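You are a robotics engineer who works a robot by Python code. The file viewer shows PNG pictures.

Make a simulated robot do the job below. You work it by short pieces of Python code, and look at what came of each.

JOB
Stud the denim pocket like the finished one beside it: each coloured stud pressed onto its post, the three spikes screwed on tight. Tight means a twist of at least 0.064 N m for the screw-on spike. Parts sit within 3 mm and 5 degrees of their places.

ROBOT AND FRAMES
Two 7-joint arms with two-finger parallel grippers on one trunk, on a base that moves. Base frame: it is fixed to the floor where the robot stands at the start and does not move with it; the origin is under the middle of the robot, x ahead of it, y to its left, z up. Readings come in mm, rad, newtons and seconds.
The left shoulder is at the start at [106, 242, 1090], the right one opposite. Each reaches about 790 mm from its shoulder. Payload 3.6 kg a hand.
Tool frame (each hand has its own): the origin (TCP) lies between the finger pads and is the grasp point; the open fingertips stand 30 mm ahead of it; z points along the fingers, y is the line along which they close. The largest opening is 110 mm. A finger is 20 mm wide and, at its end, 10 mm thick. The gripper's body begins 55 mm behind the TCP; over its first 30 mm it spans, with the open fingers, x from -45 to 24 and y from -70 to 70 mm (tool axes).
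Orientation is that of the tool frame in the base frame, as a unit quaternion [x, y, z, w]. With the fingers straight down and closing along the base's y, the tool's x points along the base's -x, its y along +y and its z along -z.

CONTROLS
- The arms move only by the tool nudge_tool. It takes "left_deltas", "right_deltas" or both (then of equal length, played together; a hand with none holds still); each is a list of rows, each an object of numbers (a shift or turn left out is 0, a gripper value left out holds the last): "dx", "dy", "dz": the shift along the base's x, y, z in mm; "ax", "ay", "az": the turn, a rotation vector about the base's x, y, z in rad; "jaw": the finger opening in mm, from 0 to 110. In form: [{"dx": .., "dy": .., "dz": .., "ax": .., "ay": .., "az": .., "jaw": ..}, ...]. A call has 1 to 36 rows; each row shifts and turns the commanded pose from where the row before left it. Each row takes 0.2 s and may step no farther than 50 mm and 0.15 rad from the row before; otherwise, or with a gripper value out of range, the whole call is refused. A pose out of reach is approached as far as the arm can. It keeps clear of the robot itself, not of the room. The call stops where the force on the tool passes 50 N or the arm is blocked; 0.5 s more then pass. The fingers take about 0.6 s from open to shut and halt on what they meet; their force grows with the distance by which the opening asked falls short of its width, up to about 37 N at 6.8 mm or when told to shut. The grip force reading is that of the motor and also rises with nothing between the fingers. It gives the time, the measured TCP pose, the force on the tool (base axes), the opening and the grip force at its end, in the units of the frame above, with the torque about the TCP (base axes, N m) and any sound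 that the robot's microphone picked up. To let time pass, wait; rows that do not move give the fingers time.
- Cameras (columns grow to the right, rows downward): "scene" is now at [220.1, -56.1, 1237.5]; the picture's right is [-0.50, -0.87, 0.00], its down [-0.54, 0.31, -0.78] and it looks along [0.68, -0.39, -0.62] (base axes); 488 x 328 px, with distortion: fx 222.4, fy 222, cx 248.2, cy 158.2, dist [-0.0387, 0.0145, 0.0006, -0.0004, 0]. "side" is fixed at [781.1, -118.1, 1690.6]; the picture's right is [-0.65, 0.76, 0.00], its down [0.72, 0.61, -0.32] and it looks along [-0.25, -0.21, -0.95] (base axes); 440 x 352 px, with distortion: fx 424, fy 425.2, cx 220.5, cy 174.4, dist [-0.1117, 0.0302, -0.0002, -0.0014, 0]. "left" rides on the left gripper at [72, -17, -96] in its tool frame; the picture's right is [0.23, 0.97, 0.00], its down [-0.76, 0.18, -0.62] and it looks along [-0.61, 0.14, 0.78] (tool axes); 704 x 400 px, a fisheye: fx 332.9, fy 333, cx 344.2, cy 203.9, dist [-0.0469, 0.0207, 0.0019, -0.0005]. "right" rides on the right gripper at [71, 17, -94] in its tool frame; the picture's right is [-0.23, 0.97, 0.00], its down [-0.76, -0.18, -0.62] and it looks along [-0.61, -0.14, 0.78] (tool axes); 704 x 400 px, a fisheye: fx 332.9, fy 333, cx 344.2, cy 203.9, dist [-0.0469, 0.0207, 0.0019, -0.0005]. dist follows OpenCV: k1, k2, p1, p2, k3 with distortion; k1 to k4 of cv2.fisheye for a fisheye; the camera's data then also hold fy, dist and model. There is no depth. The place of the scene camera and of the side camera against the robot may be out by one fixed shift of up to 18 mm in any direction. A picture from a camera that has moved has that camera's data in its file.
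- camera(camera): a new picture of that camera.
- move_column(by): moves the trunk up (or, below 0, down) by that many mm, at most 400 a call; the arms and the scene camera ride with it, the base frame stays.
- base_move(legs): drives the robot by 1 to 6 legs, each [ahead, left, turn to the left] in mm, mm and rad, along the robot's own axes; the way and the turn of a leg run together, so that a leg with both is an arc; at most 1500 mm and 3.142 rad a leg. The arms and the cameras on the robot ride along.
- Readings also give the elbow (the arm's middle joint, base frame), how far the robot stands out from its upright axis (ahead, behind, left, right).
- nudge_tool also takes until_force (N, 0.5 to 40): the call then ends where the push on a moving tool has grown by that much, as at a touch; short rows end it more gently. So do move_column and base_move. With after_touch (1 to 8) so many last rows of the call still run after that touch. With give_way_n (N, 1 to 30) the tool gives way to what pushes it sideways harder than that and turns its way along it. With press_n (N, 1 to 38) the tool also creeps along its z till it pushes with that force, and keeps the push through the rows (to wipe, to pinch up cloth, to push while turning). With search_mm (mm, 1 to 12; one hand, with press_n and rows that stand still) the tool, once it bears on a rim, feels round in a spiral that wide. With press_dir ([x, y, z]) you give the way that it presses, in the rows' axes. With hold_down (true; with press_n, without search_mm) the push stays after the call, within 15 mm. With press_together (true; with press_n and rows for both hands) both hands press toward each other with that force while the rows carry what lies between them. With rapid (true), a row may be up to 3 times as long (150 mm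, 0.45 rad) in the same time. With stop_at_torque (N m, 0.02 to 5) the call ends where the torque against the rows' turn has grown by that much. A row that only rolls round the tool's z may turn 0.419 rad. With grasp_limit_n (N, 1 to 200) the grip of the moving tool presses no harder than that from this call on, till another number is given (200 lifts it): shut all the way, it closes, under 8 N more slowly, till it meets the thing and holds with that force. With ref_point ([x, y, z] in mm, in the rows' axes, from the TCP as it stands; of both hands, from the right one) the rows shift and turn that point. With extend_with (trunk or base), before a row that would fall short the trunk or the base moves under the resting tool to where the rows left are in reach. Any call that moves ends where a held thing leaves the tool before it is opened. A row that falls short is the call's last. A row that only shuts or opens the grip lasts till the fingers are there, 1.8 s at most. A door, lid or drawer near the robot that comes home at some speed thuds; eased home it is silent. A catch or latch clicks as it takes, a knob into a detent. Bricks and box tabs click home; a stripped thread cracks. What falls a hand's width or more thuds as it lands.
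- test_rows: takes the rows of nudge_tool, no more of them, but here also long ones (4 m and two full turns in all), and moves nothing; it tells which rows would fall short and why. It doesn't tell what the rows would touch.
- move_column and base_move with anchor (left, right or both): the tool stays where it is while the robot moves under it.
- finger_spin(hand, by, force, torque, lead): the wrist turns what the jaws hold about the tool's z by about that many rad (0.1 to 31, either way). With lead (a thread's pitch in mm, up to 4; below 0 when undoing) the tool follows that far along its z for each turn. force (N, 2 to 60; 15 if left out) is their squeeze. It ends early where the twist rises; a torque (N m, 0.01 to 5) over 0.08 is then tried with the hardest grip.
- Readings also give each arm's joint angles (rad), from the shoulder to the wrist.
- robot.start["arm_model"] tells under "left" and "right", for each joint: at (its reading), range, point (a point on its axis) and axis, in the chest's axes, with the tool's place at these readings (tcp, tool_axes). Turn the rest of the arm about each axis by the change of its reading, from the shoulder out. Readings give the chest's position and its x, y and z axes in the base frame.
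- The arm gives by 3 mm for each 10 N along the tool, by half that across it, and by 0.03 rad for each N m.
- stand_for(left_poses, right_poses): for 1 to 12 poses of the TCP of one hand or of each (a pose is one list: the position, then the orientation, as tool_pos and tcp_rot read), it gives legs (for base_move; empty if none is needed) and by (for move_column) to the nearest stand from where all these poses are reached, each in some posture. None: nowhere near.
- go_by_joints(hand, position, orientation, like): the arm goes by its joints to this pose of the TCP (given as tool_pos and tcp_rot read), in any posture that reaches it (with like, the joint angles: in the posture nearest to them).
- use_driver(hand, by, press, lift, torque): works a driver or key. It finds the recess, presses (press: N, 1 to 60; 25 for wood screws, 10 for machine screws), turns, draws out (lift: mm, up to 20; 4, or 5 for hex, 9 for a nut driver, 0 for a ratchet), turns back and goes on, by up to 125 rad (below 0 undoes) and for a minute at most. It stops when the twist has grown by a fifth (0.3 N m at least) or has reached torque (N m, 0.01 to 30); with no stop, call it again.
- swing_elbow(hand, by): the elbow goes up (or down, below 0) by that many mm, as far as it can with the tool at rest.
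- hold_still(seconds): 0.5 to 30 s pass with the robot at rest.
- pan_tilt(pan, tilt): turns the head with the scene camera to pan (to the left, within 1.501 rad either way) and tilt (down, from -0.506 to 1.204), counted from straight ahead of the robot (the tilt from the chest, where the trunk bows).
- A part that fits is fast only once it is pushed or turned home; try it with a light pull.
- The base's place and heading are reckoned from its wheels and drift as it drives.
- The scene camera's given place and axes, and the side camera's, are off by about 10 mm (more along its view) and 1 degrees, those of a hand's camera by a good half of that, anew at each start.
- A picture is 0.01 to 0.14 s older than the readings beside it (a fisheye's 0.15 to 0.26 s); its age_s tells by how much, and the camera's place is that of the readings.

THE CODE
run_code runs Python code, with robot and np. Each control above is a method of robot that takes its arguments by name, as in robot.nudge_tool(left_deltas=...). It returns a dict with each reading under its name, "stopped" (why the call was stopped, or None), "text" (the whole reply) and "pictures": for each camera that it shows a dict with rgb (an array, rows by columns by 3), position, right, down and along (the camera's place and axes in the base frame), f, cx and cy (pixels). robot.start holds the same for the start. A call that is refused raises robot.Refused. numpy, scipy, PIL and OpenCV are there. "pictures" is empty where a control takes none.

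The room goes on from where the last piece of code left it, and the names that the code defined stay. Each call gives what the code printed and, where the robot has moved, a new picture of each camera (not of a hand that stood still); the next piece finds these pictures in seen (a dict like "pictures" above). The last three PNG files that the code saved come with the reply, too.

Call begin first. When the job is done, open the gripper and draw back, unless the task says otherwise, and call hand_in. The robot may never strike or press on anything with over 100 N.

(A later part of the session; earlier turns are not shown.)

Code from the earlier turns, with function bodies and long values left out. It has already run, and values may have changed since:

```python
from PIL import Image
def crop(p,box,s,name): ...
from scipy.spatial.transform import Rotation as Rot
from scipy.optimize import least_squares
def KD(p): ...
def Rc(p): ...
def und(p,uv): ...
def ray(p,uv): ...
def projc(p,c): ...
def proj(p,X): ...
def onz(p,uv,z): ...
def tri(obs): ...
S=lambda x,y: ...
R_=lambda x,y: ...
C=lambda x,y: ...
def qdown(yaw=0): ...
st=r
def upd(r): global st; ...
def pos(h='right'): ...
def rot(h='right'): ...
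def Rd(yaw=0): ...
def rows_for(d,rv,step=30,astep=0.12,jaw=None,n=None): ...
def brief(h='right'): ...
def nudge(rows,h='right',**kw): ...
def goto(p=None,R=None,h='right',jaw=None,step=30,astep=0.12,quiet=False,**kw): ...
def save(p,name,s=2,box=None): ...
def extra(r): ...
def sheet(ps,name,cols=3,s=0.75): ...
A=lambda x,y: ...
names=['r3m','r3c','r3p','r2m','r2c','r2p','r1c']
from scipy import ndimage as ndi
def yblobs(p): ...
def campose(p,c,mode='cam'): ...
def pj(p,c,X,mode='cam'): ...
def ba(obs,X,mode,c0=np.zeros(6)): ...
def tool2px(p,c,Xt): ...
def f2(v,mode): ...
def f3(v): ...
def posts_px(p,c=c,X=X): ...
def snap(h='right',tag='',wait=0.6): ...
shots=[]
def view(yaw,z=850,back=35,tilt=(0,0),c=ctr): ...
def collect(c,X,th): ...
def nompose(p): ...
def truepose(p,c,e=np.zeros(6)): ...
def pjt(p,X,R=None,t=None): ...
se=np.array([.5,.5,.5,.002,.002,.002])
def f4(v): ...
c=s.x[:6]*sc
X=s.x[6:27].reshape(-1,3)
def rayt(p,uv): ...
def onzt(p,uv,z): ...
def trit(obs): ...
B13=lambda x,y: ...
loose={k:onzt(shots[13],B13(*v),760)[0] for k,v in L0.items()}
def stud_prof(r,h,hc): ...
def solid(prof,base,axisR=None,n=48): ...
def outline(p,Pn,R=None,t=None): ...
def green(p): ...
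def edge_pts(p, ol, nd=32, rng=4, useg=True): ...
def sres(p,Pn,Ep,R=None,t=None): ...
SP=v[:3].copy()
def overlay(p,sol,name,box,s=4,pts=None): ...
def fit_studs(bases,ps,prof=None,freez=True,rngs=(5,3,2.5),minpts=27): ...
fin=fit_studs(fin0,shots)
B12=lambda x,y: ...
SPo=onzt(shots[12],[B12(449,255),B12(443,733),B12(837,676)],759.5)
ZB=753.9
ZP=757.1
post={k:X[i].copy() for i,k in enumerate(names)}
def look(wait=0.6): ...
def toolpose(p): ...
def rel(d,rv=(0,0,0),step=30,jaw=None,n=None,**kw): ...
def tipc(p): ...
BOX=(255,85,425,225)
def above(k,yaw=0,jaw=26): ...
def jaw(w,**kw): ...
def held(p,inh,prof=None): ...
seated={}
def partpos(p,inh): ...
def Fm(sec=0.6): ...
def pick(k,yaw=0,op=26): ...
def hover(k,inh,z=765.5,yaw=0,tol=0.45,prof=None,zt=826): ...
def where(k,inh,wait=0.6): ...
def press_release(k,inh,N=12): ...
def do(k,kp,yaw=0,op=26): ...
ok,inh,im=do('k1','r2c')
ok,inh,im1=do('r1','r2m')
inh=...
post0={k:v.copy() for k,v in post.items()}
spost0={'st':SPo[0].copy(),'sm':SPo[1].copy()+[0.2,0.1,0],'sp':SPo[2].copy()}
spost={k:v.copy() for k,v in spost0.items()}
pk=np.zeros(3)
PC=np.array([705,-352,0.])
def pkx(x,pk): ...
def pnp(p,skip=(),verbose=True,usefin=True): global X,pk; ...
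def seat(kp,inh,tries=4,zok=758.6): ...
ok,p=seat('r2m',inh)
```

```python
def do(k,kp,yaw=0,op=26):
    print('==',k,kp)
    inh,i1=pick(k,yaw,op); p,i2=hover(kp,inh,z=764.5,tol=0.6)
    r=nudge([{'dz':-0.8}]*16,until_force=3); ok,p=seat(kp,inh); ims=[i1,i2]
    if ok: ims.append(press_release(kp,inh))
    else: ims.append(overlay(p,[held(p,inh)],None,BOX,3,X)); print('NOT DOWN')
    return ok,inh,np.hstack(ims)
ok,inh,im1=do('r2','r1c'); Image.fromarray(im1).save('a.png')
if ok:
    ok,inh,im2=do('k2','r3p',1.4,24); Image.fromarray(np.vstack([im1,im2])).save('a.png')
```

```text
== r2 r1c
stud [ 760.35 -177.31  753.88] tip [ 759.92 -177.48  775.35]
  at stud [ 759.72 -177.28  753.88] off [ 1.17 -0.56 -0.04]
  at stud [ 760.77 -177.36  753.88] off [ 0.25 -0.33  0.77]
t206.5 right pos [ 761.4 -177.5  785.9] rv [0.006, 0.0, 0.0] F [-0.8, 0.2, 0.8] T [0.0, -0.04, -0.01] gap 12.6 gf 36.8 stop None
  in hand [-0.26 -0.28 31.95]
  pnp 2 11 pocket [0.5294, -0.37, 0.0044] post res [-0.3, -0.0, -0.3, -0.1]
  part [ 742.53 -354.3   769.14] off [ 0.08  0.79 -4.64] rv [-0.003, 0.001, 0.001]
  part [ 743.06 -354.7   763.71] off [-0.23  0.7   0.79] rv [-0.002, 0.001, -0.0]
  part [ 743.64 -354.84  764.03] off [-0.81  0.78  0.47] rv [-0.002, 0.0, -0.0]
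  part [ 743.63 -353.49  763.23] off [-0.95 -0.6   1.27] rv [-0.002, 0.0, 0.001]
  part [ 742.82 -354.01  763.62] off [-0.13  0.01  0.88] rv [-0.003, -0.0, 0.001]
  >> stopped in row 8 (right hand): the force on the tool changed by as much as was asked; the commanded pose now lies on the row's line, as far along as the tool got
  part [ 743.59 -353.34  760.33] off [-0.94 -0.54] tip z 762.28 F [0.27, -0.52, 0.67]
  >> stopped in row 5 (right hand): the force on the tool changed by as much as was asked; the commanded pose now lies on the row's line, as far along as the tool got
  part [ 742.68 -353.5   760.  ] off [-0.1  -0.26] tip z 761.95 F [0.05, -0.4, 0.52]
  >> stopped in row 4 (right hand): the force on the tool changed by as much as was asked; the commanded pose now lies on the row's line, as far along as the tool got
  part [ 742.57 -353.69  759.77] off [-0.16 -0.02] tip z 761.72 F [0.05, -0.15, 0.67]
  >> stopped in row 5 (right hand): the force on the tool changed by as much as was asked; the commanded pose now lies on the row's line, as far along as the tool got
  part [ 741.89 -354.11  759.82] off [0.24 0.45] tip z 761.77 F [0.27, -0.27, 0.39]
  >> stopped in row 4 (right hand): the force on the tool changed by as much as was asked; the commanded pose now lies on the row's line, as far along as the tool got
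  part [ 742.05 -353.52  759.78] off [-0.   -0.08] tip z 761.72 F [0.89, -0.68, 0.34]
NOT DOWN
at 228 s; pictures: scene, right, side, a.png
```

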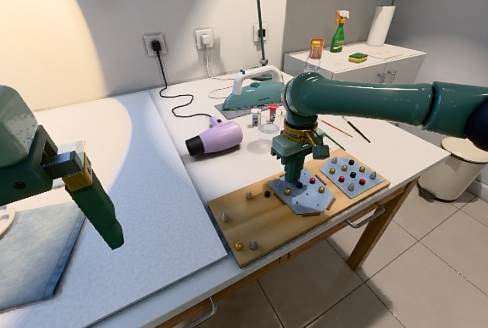

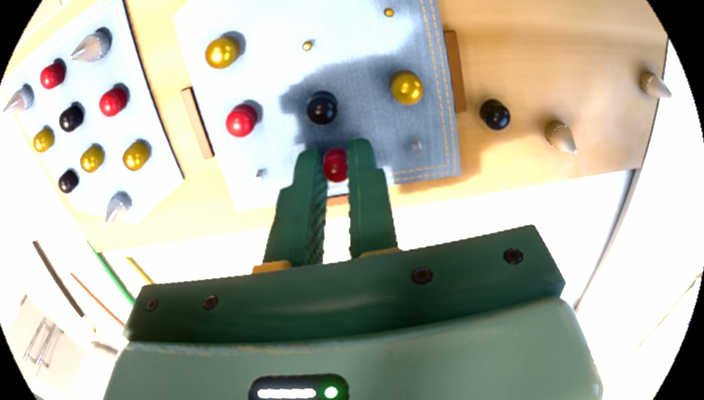

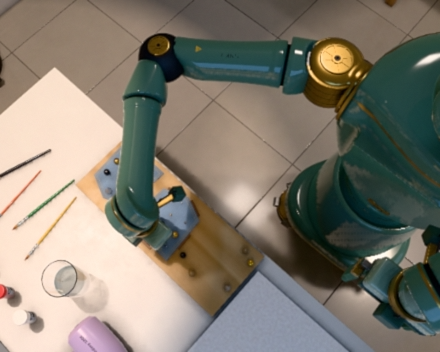

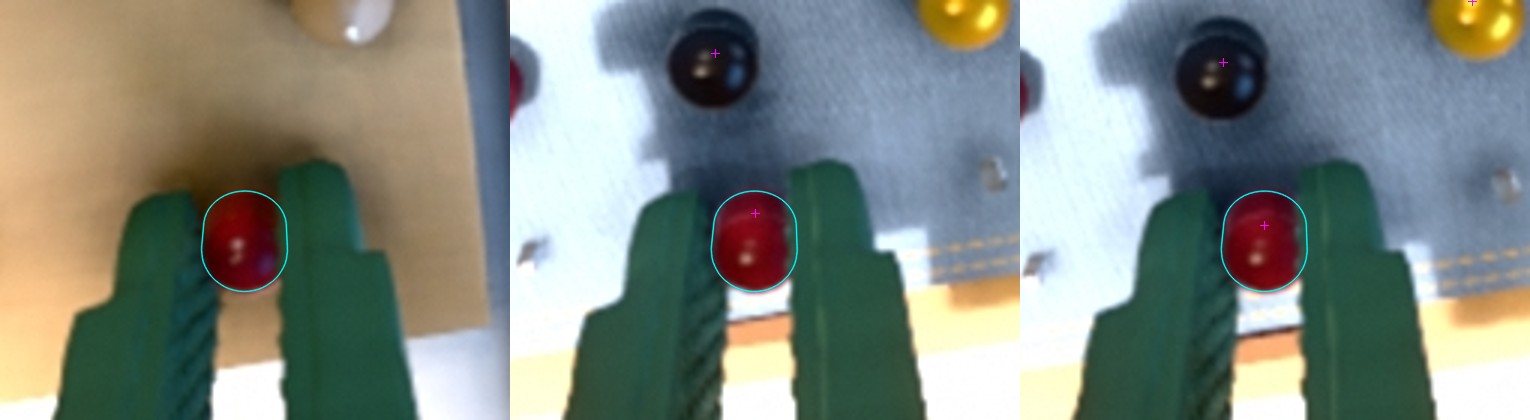

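```python
r=nudge([{}]*6,press_n=12,search_mm=2); brief(); p,b=where('r1c',inh)
overlay(p,[held(p,inh)],'a.png',BOX,5,X);
```

```text
>> the right tool went since the first touch: [0.6, -0.9, -3.2] | heard: snap | stopped in row 6 (right hand): it sank and bears again, or is held from two sides; the commanded pose is now the measured one
t230.7 right pos [ 743.  -353.4  788.7] rv [0.0, -0.006, 0.002] F [1.2, -0.9, 1.8] T [0.01, 0.07, 0.0] gap 12.6 gf 37.0 stop stopped in row 6 (right hand): it sank and bears again, or is held from two sides; the commanded pose is now the measured one
  part [ 742.98 -354.45  755.82] off [-0.72  0.86] tip z 757.76 F [0.07, 0.25, 2.04]
at 231 s; pictures: scene, right, side, a.png
```

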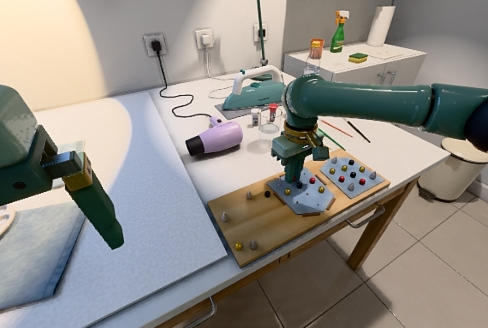

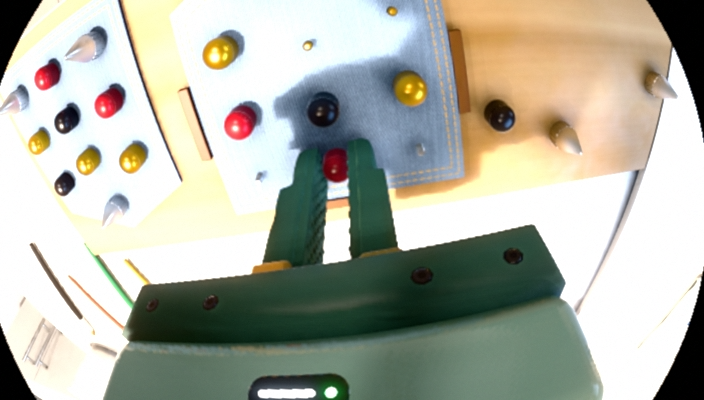

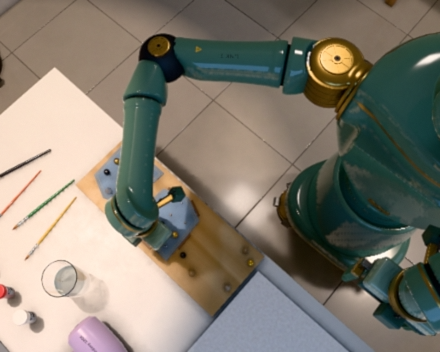

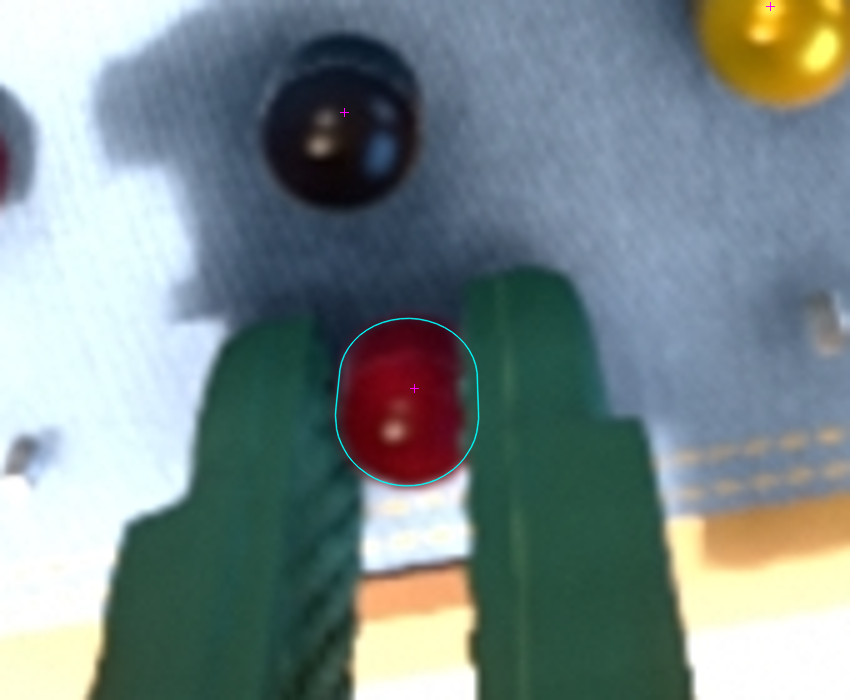

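```python
im0=press_release('r1c',inh)
def do(k,kp,yaw=0,op=26):
    print('==',k,kp)
    inh,i1=pick(k,yaw,op); inh[1]=0.2; p,i2=hover(kp,inh,z=764.5,tol=0.6)
    r=nudge([{'dz':-0.8}]*16,until_force=3); ok,p=seat(kp,inh,tries=1); ims=[i1,i2]
    if not ok:
        nudge([{}]*6,press_n=12,search_mm=2); p,b=where(kp,inh); ok=b[2]<758
    if ok: ims.append(press_release(kp,inh))
    else: ims.append(overlay(p,[held(p,inh)],None,BOX,3,X)); print('NOT DOWN')
    return ok,inh,np.hstack(ims)
ok,inh,im1=do('k2','r3p',1.4,24); Image.fromarray(im1).save('a.png')
if ok:
    ok,inh,im2=do('g2','r3c',1.1,24); Image.fromarray(np.vstack([im1,im2])).save('a.png')
```

```text
part [ 743.15 -354.46  755.8 ] off [-0.71  0.9 ] tip z 757.74 F [-1.24, 0.51, 12.36]
  pnp 2 11 pocket [0.547, -0.5186, 0.0061] post res [-0.4, 0.0, -0.3, -0.1]
  seated at [ 0.05 -0.17  0.  ]
== k2 r3p
stud [ 732.88 -270.31  753.88] tip [ 734.38 -270.26  774.15]
  at stud [ 733.14 -270.59  753.88] off [ 1.17 -0.2   0.5 ]
t243.8 right pos [ 732.4 -270.3  786.2] rv [0.0, -0.004, 1.401] F [0.3, 0.1, -0.2] T [0.01, 0.01, 0.0] gap 12.5 gf 36.8 stop None
  in hand [-0.72  0.15 32.39]
  pnp 1 9 pocket [0.8336, -0.2865, 0.0043] post res [-0.1, 0.0]
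  part [ 677.72 -314.53  770.1 ] off [ 0.35 -1.01 -5.6 ] rv [0.0, 0.004, 0.002]
  part [ 678.25 -315.67  764.26] off [-0.08  0.32  0.24] rv [-0.0, 0.004, 0.001]
  >> stopped in row 9 (right hand): the force on the tool changed by as much as was asked; the commanded pose now lies on the row's line, as far along as the tool got
  part [ 678.41 -316.18  759.72] off [-0.45  0.91] tip z 762.12 F [-0.07, 0.15, 0.04]
  >> heard: snap | stopped in row 10 (right hand): the force on the tool changed by as much as was asked; the commanded pose now lies on the row's line, as far along as the tool got
  part [ 678.09 -315.51  755.8 ] off [-0.51  0.07] tip z 758.19 F [0.91, 0.04, 0.94]
  part [ 678.34 -315.45  755.47] off [-0.76  0.15] tip z 757.86 F [-0.3, -2.28, 13.62]
  pnp 1 9 pocket [0.4158, 0.0641, 0.0097] post res [-0.1, 0.2]
  seated at [0.02 0.14 0.  ]
== g2 r3c
stud [ 650.4  -150.17  753.88] tip [ 651.12 -149.92  775.34]
  at stud [ 650.27 -148.86  753.88] off [0.47 0.08 1.68]
  at stud [ 650.7  -148.46  753.88] off [-0.19 -0.01  0.46]
t270.9 right pos [ 651.4 -148.1  785.4] rv [0.004, 0.0, 1.096] F [-1.3, 1.5, 0.1] T [-0.02, 0.05, -0.02] gap 12.5 gf 37.1 stop None
  in hand [ 0.15  0.33 31.74]
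  pnp 0 10 pocket [0.3762, 0.2686, 0.0111] post res []
  part [ 685.34 -351.1   768.55] off [-0.84 -0.14 -4.05] rv [-0.001, -0.005, 0.004]
  part [ 684.59 -351.82  764.87] off [-0.03  0.4  -0.37] rv [-0.001, -0.004, 0.004]
  >> heard: snap | stopped in row 12 (right hand): the force on the tool changed by as much as was asked; the commanded pose now lies on the row's line, as far along as the tool got
  part [ 684.38 -351.97  756.92] off [-0.02  0.28] tip z 758.67 F [-1.38, 0.09, 2.92]
  part [ 684.44 -351.78  756.95] off [-0.02  0.29] tip z 758.70 F [-2.0, -0.48, 11.92]
  pnp 0 10 pocket [0.263, 0.0974, 0.0124] post res []
  seated at [ 0.18 -0.13  0.  ]
at 286 s; pictures: scene, right, side, a.png
```

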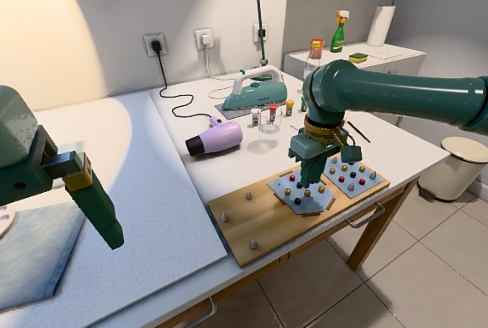

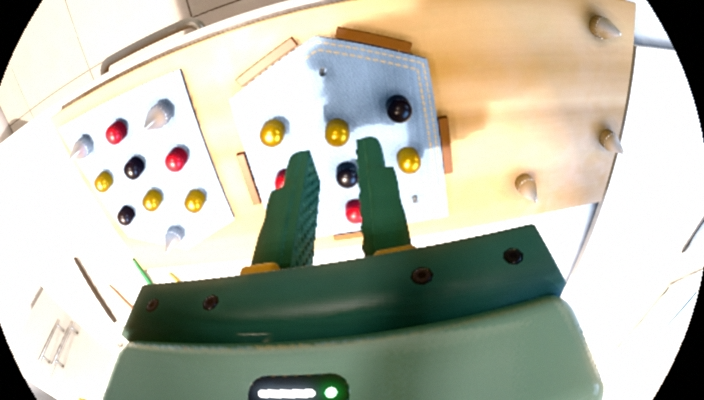

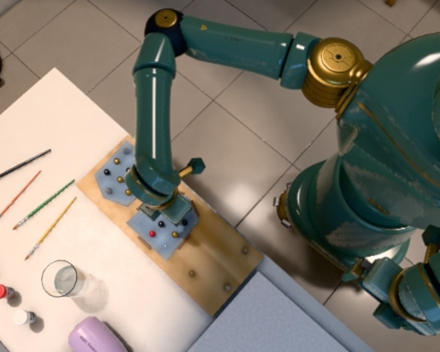

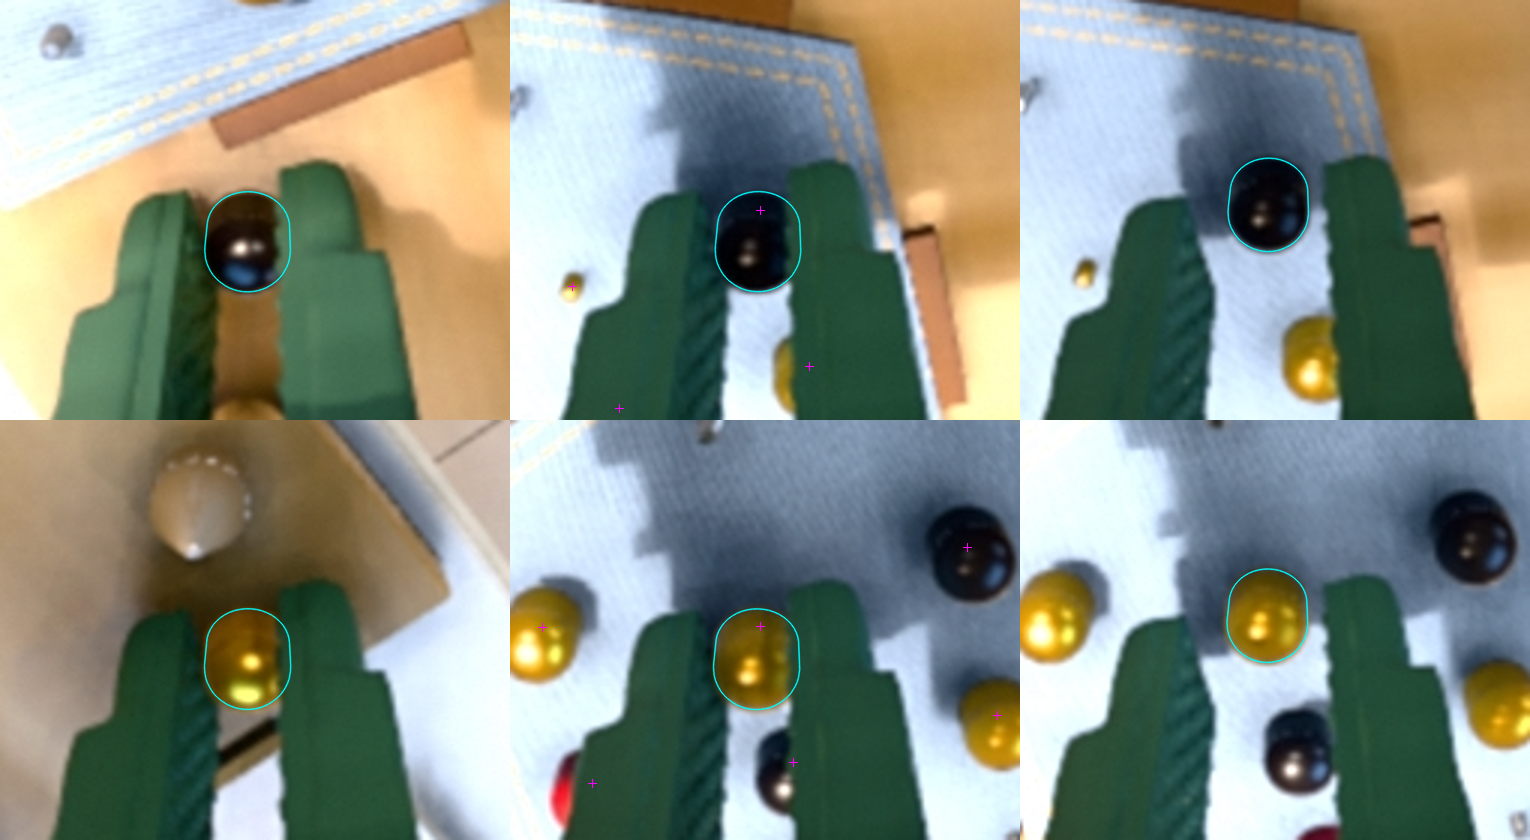

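```python
sv=[]
for pp,R in [([690,-215,815],Rd(0)),([705,-170,815],Rd(0)),([650,-185,815],Rd(0)),([605,-190,815],Rd(0)),([740,-205,820],Rd(0))]:
    goto(pp,R,jaw=70,quiet=True); sv.append(look())
def spike_prof(r,hc,h,rt=0.6): return np.array([(r,0),(r,hc),(rt,h)])
KP=np.array([7,7,24.])
for k in ('s1','s2','s3'): loose[k][2]=ZB
ims=[]
for k in ('s1','s2','s3'):
    row=[]
    for p in sv:
        u=np.round(pjt(p,loose[k]+[0,0,10])[0]).astype(int); row.append(overlay(p,[],None,(u[0]-30,u[1]-30,u[0]+30,u[1]+30),5))
    ims.append(np.hstack(row))
Image.fromarray(np.vstack(ims)).save('a.png')
```

```text
at 295 s; pictures: scene, right, side, a.png
```

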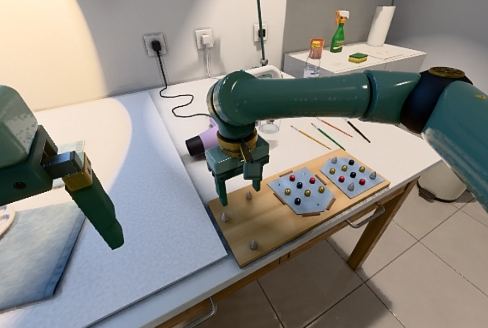

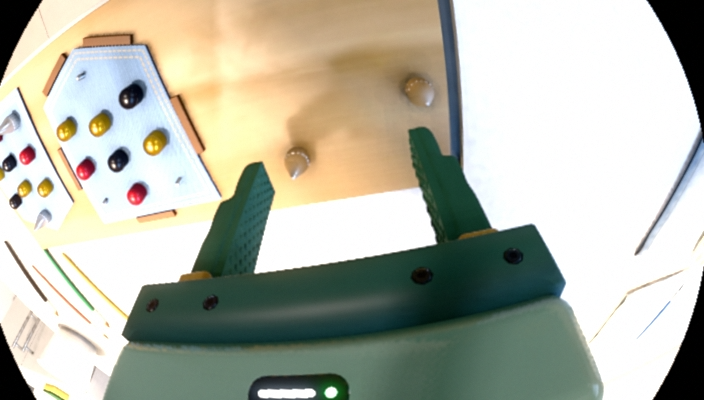

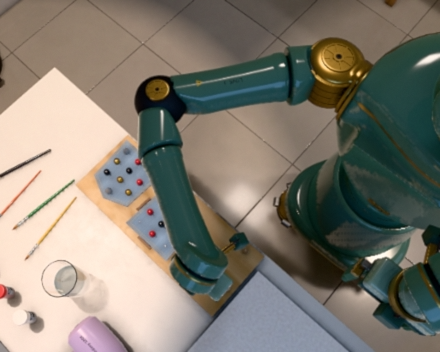

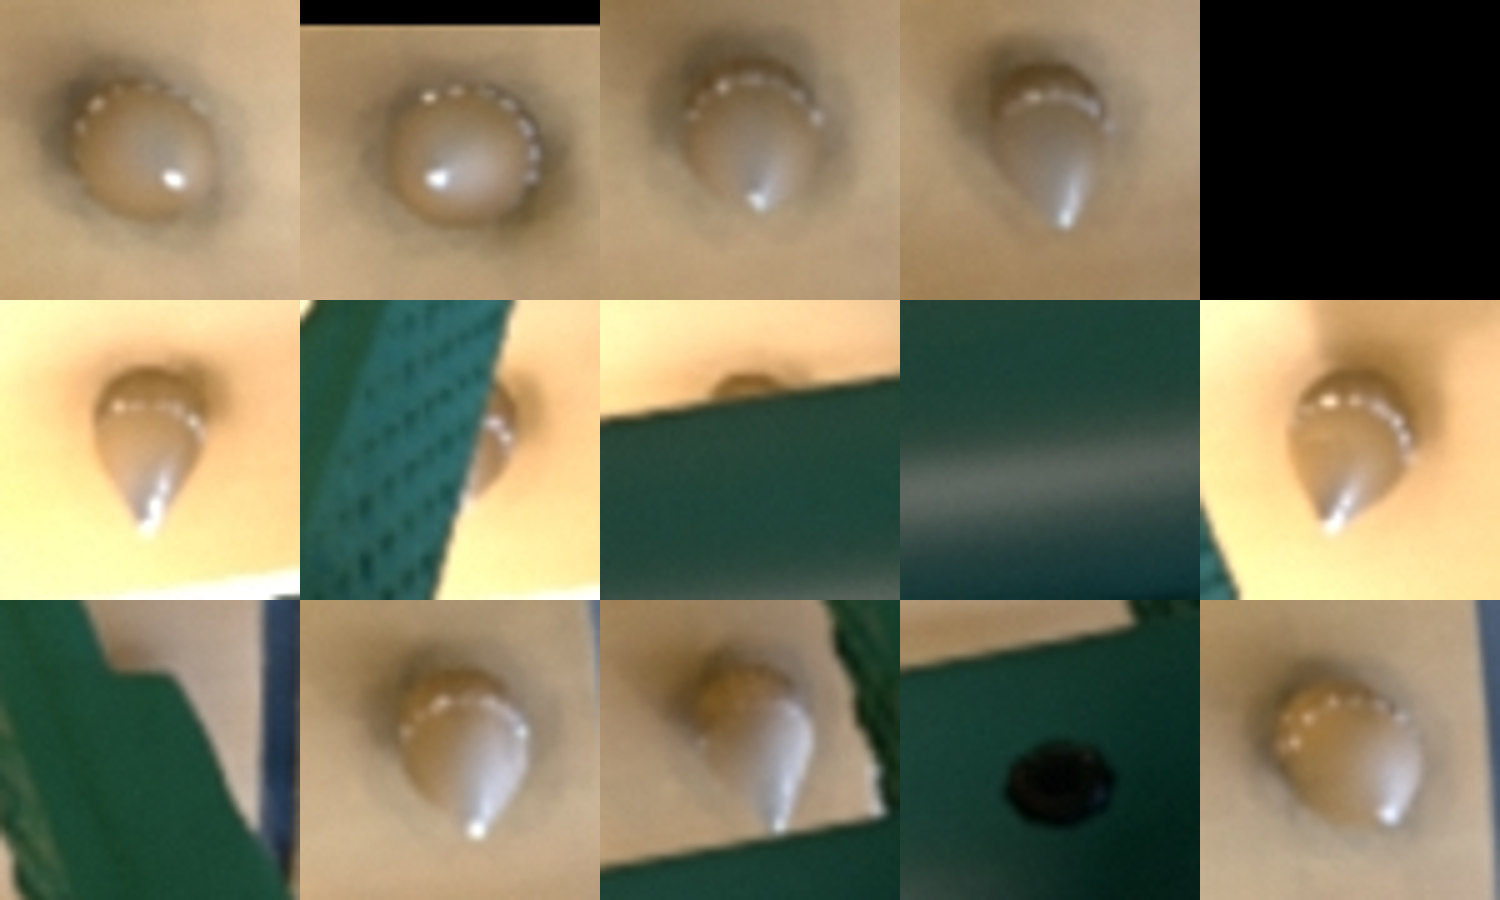

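```python
T={'s1':[(173,179),(436,178),(757,200),(1064,220)],'s2':[(148,524),(1331,525)],'s3':[(477,830),(779,826),(1389,816)]}
for k,L in T.items():
    ob=[]
    for x,y in L:
        p=sv[x//300]; u=np.round(pjt(p,loose[k]+[0,0,10])[0]).astype(int); ob.append((p,np.array([u[0]-30+(x%300+.5)/5-.5,u[1]-30+(y%300+.5)/5-.5])))
    Xx,e=trit(ob); print(k,Xx,np.round(e,1).tolist()); loose[k]=np.r_[Xx[:2],ZB]
# the finished spikes, and the steel posts they imply
A_=np.array([post0[k][:2] for k in ['r1c','r2p','r2c','r2m','r3p','r3c','r3m']])
s=least_squares(lambda v:((fin[:,:2]-fin[:,:2].mean(0))@Rot.from_euler('z',v[2]).as_matrix()[:2,:2].T+v[:2]-A_).ravel(),[700,-350,np.pi]); print(s.x,s.fun.std())
inv=lambda x:(np.array(x)[:2]-s.x[:2])@Rot.from_euler('z',s.x[2]).as_matrix()[:2,:2]+fin[:,:2].mean(0)
fins=np.array([np.r_[inv(spost0[k]),757.2] for k in ('st','sm','sp')]); print(fins)
KP=np.array([7,7.5,24.5])
ims=[]
for b,ps in [(loose['s2'],[sv[0],sv[4],shots[12],shots[13],shots[15]]),(loose['s1'],[sv[0],sv[1],sv[2],sv[3],shots[13]])]+[(b,[shots[i] for i in (17,16,11,6,3)]) for b in fins]:
    row=[]
    for p in ps:
        u=np.round(pjt(p,b+[0,0,10])[0]).astype(int); row.append(overlay(p,[solid(spike_prof(*KP),b)],None,(u[0]-25,u[1]-25,u[0]+25,u[1]+25),5))
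    ims.append(np.hstack(row))
Image.fromarray(np.vstack(ims)).save('a.png')
```

```text
s1 [ 638.98 -174.06  775.46] [[0.5, -0.2], [-0.1, -0.1], [0.2, 0.8], [-0.5, -0.5]]
s2 [ 750.8  -230.66  775.91] [[-0.3, 0.2], [0.3, -0.2]]
s3 [ 724.4  -154.04  775.72] [[-0.2, -0.5], [-0.3, 0.1], [0.6, 0.3]]
[ 701.72 -351.93    3.14] 0.094190658884158
[[ 735.31 -494.97  757.2 ]
 [ 642.65 -451.9   757.2 ]
 [ 640.28 -532.54  757.2 ]]
at 295 s; pictures: a.png
```

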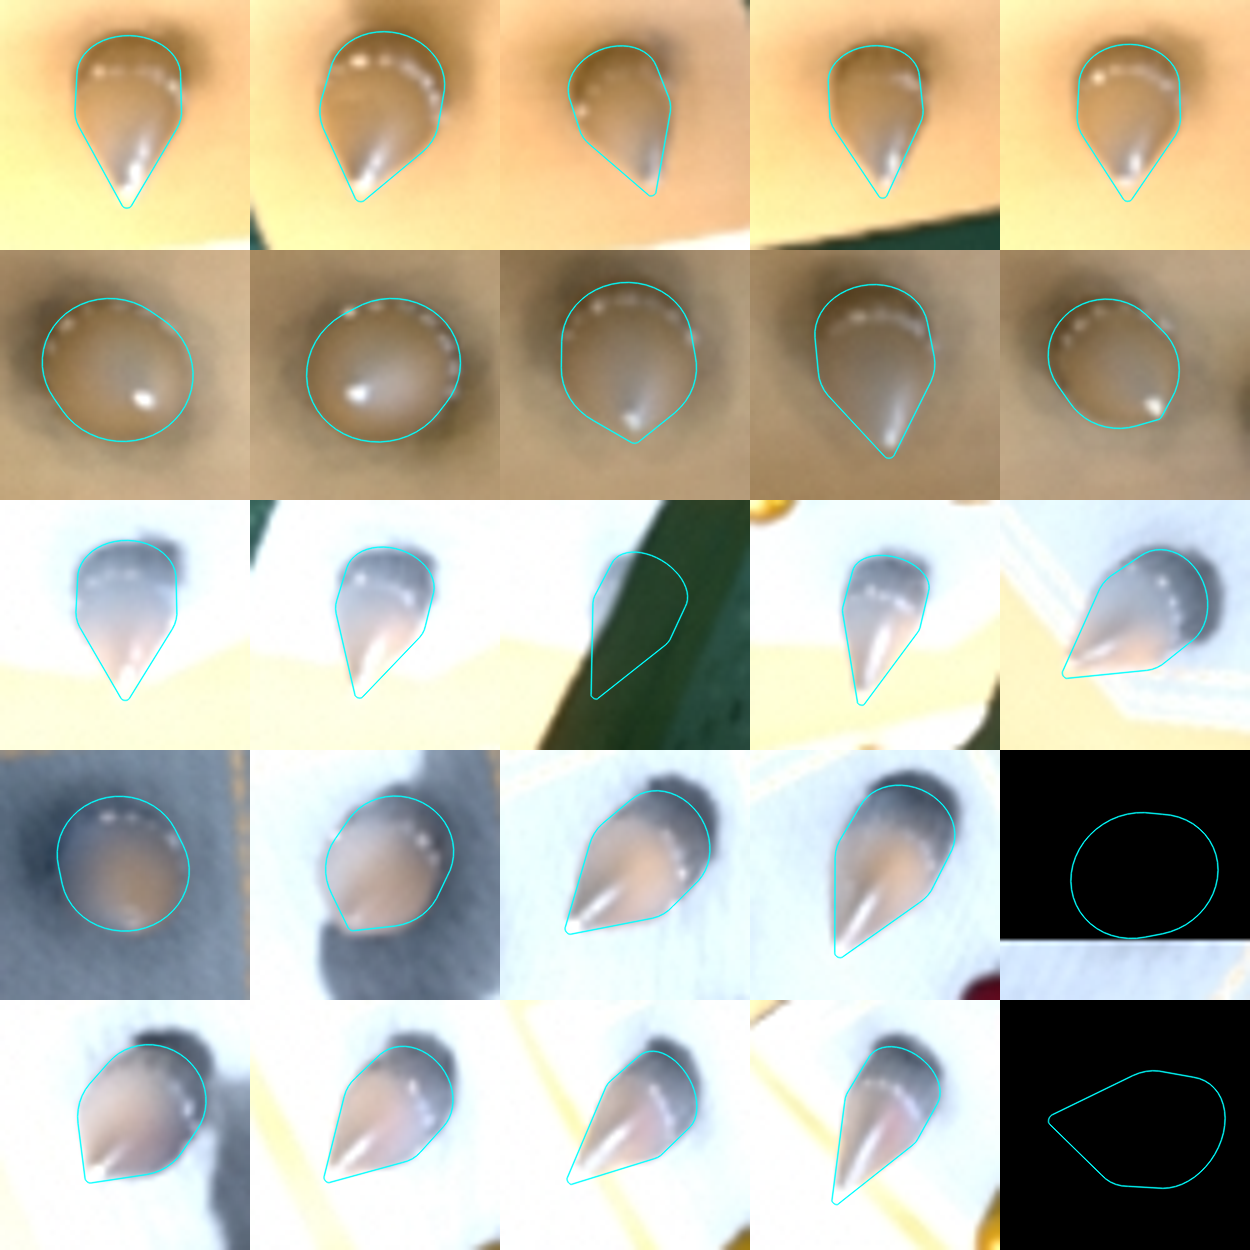

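```python
KP=np.array([7,7.3,23.2,0.8]); kprof=spike_prof(*KP)
def approach_spike(k,yaw=0,op=28):
    b=loose[k]
    if pos()[2]<828: rel([0,0,832-pos()[2]])
    goto([b[0],b[1],832],Rd(yaw),jaw=op,quiet=True,step=40,astep=0.14)
    goto([b[0],b[1],800],Rd(yaw),quiet=True,step=12)
    p=look(); bb=fit_studs([b],[p],prof=kprof,freez=False,minpts=10,rngs=(3,2))[0]; print('spike',b,bb,'tip',tipc(p))
    i1=overlay(p,[solid(kprof,b)],None,BOX,4)
    d=np.r_[b[:2],ZB+2.2]-tipc(p); rel([d[0],d[1],0]); r=rel([0,0,d[2]],step=5,until_force=4)
    assert r['stopped'] is None
    for it in range(4):
        p=look(); bb=fit_studs([b],[p],prof=kprof,freez=False,minpts=10,rngs=(3,2))[0]; d=np.r_[(bb[:2]+b[:2])/2,ZB+2.2]-tipc(p); print('  at spike',bb,'off',d)
        if (abs(d[2])<0.8 and np.linalg.norm(d[:2])<0.5) or it==3: break
        rel(d*0.7)
    return np.hstack([i1,overlay(p,[solid(kprof,bb)],None,BOX,4)])
Image.fromarray(approach_spike('s2')).save('a.png')
```

```text
spike [ 750.8  -230.66  753.9 ] [ 751.56 -229.7   753.9 ] tip [ 753.28 -229.62  770.8 ]
  at spike [ 750.42 -230.17  753.9 ] off [0.87 0.55 1.2 ]
  at spike [ 750.57 -230.26  753.9 ] off [-0.13  0.89  0.09]
  at spike [ 750.32 -230.68  753.9 ] off [ 0.55  0.47 -0.46]
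  at spike [ 750.24 -230.69  753.9 ] off [ 0.51  0.52 -0.4 ]
at 303 s; pictures: scene, right, side, a.png
```

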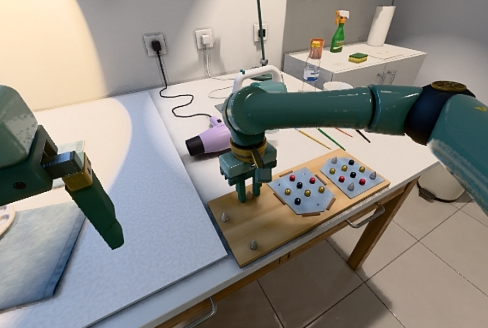

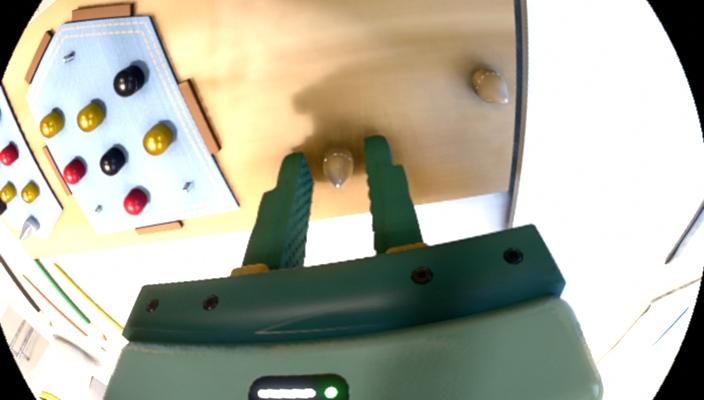

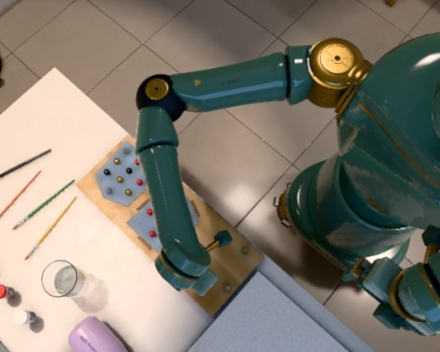

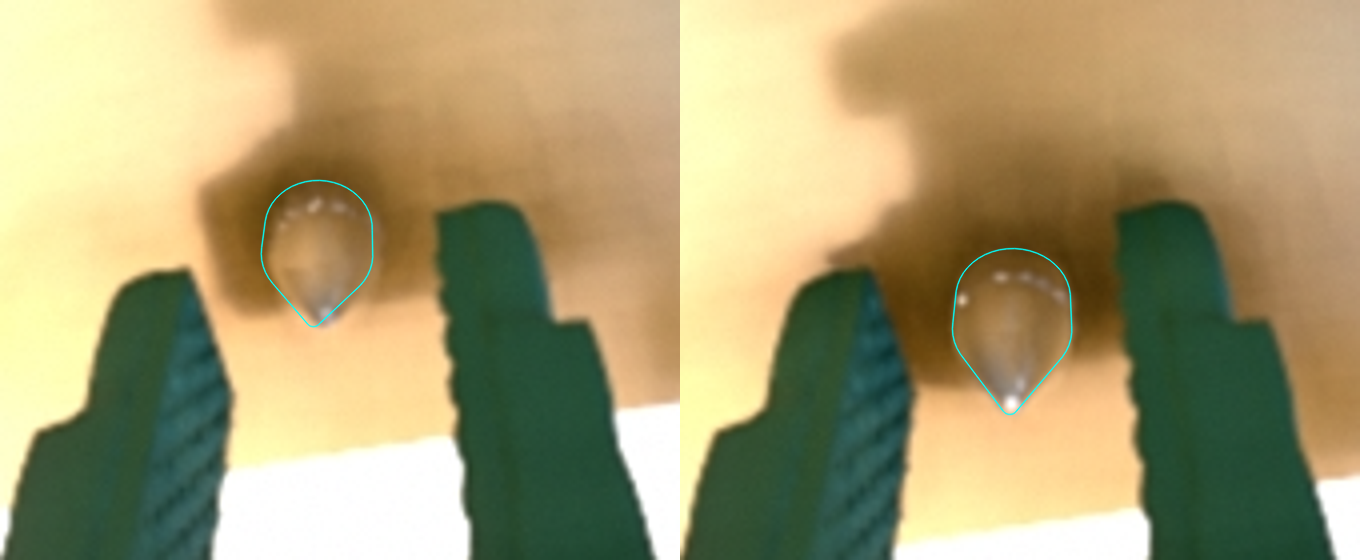

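```python
def grip_spike(k):
    b=loose[k]; jaw(0); p=look(); brief()
    Rt,t=toolpose(p); b0=np.r_[tipc(p)[:2],ZB]
    bb=fit_studs([b0],[p],prof=kprof,freez=False,minpts=8,rngs=(3,2))[0]; inh=Rt.inv().apply(bb-t); print('  in hand',inh); inh[1]=0.2
    im=overlay(p,[held(p,inh,kprof)],None,BOX,3)
    assert 11<st['right_finger_gap']<15.5
    rel([0,0,10],step=5); rel([0,0,835-pos()[2]])
    return inh,im
inh,i1=grip_spike('s2')
p,i2=hover('st',inh,z=765.5,tol=0.5,prof=kprof,zt=835)
overlay(p,[held(p,inh,kprof)],'b.png',BOX,6,np.array(list(spost.values())))
Image.fromarray(np.hstack([i1,i2])).save('a.png')
```

```text
t304.2 right pos [ 750.4 -231.4  786.1] rv [-0.002, -0.002, -0.006] F [-0.3, 0.8, 0.0] T [-0.02, -0.01, -0.01] gap 12.9 gf 36.9 stop None
  in hand [ 0.36  0.14 32.13]
  pnp 0 9 pocket [0.3504, 0.2078, 0.0099] post res []
  part [ 646.94 -352.89  770.74] off [ 1.7   1.84 -5.24] rv [0.002, 0.002, 0.006]
  part [ 648.43 -349.8   765.5 ] off [ 0.46 -1.15  0.  ] rv [0.003, 0.002, 0.006]
  part [ 649.04 -350.97  766.07] off [-0.2  -0.04 -0.57] rv [0.003, 0.002, 0.006]
at 311 s; pictures: scene, right, side, b.png, a.png
```

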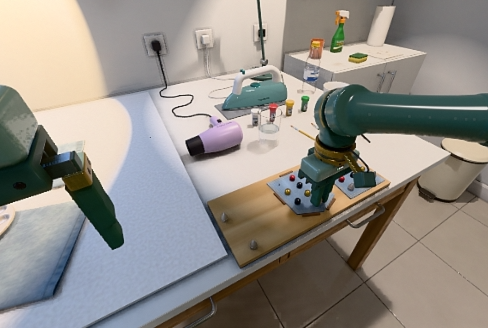

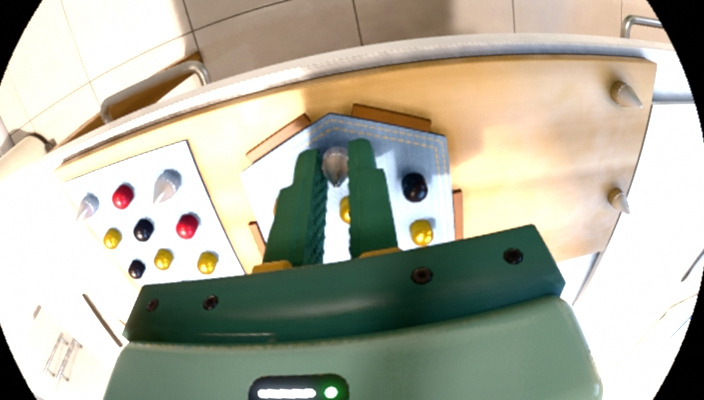

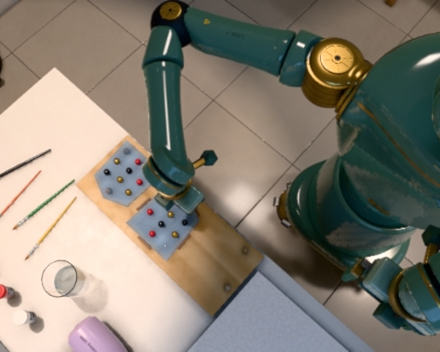

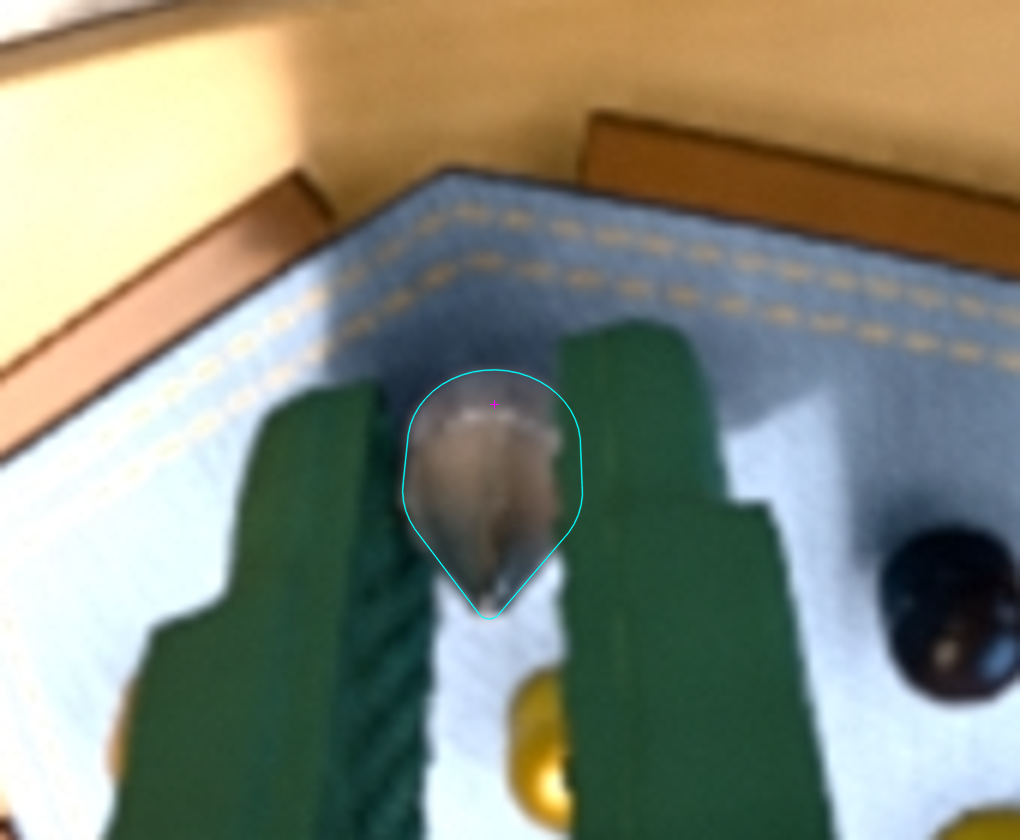

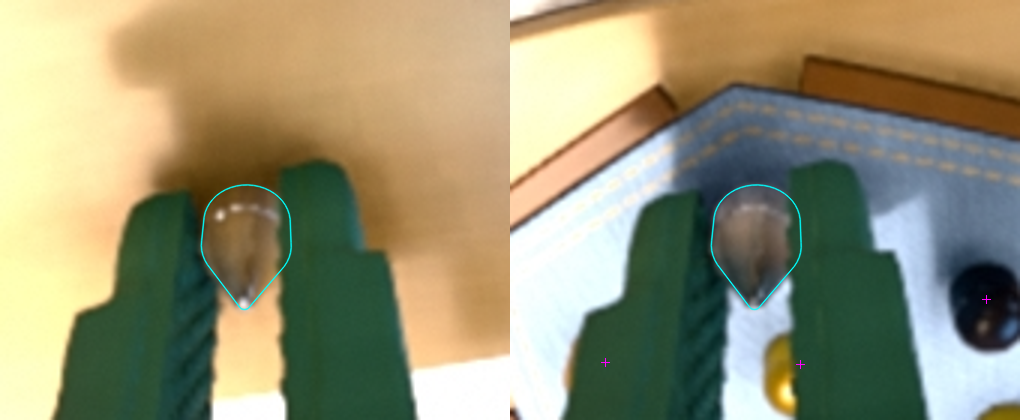

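```python
r=nudge([{'dz':-0.7}]*18,until_force=3); p,b=where('st',inh); brief()
overlay(p,[held(p,inh,kprof)],'b.png',BOX,6,np.array(list(spost.values())));
```

```text
>> stopped in row 12 (right hand): the force on the tool changed by as much as was asked; the commanded pose now lies on the row's line, as far along as the tool got
  part [ 648.67 -350.68  759.92] off [ 0.46 -0.52] tip z 762.05 F [-0.2, 0.02, -0.15]
t314.6 right pos [ 648.1 -351.4  791.7] rv [-0.002, 0.0, 0.004] F [1.0, 0.2, 1.4] T [-0.09, -0.03, -0.05] gap 12.9 gf 37.1 stop None
at 315 s; pictures: scene, right, side, b.png
```

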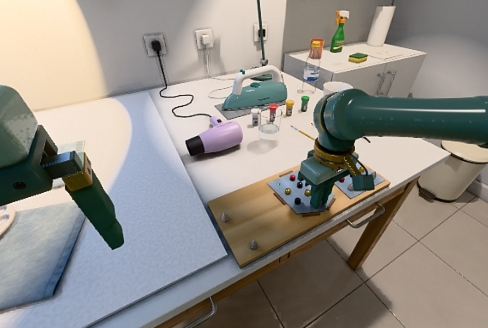

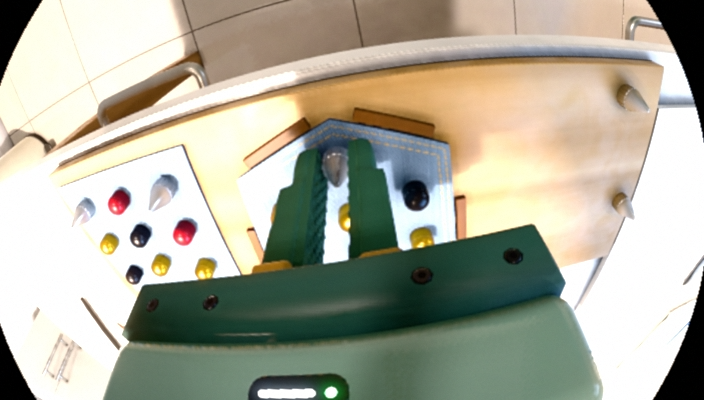

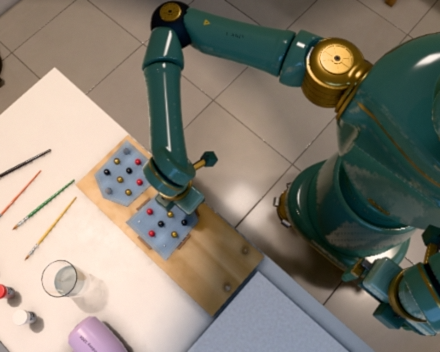

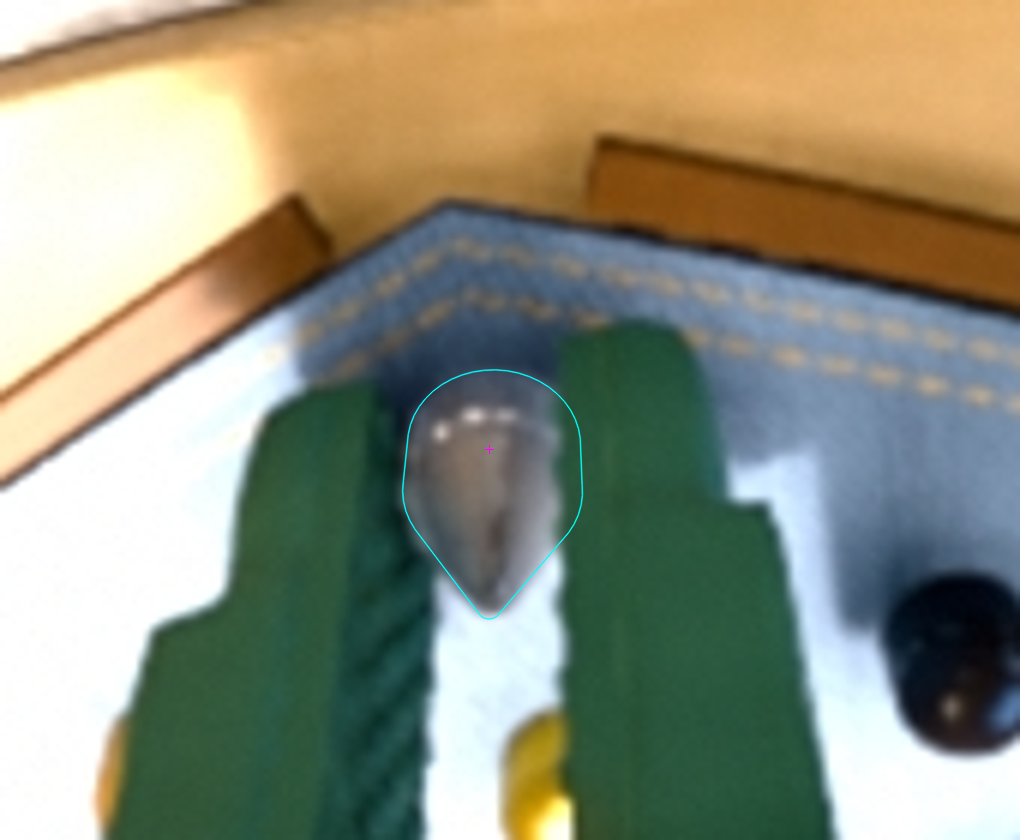

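```python
r=nudge([{}]*6,press_n=8,search_mm=2); brief(); p,b=where('st',inh); print(pk)
overlay(p,[held(p,inh,kprof)],'b.png',BOX,6,np.array(list(spost.values())));
```

```text
>> the right tool went since the first touch: [0.1, -1.7, -0.6]
t331.5 right pos [ 649.5 -351.9  792.5] rv [0.012, 0.02, 0.024] F [-0.8, 0.1, 9.0] T [-0.03, 0.05, 0.01] gap 12.9 gf 37.8 stop None
  part [ 648.38 -351.83  759.74] off [0.22 0.13] tip z 761.86 F [-1.19, -0.32, 8.63]
[ 0.31 -0.3   0.01]
at 332 s; pictures: scene, side, b.png
```

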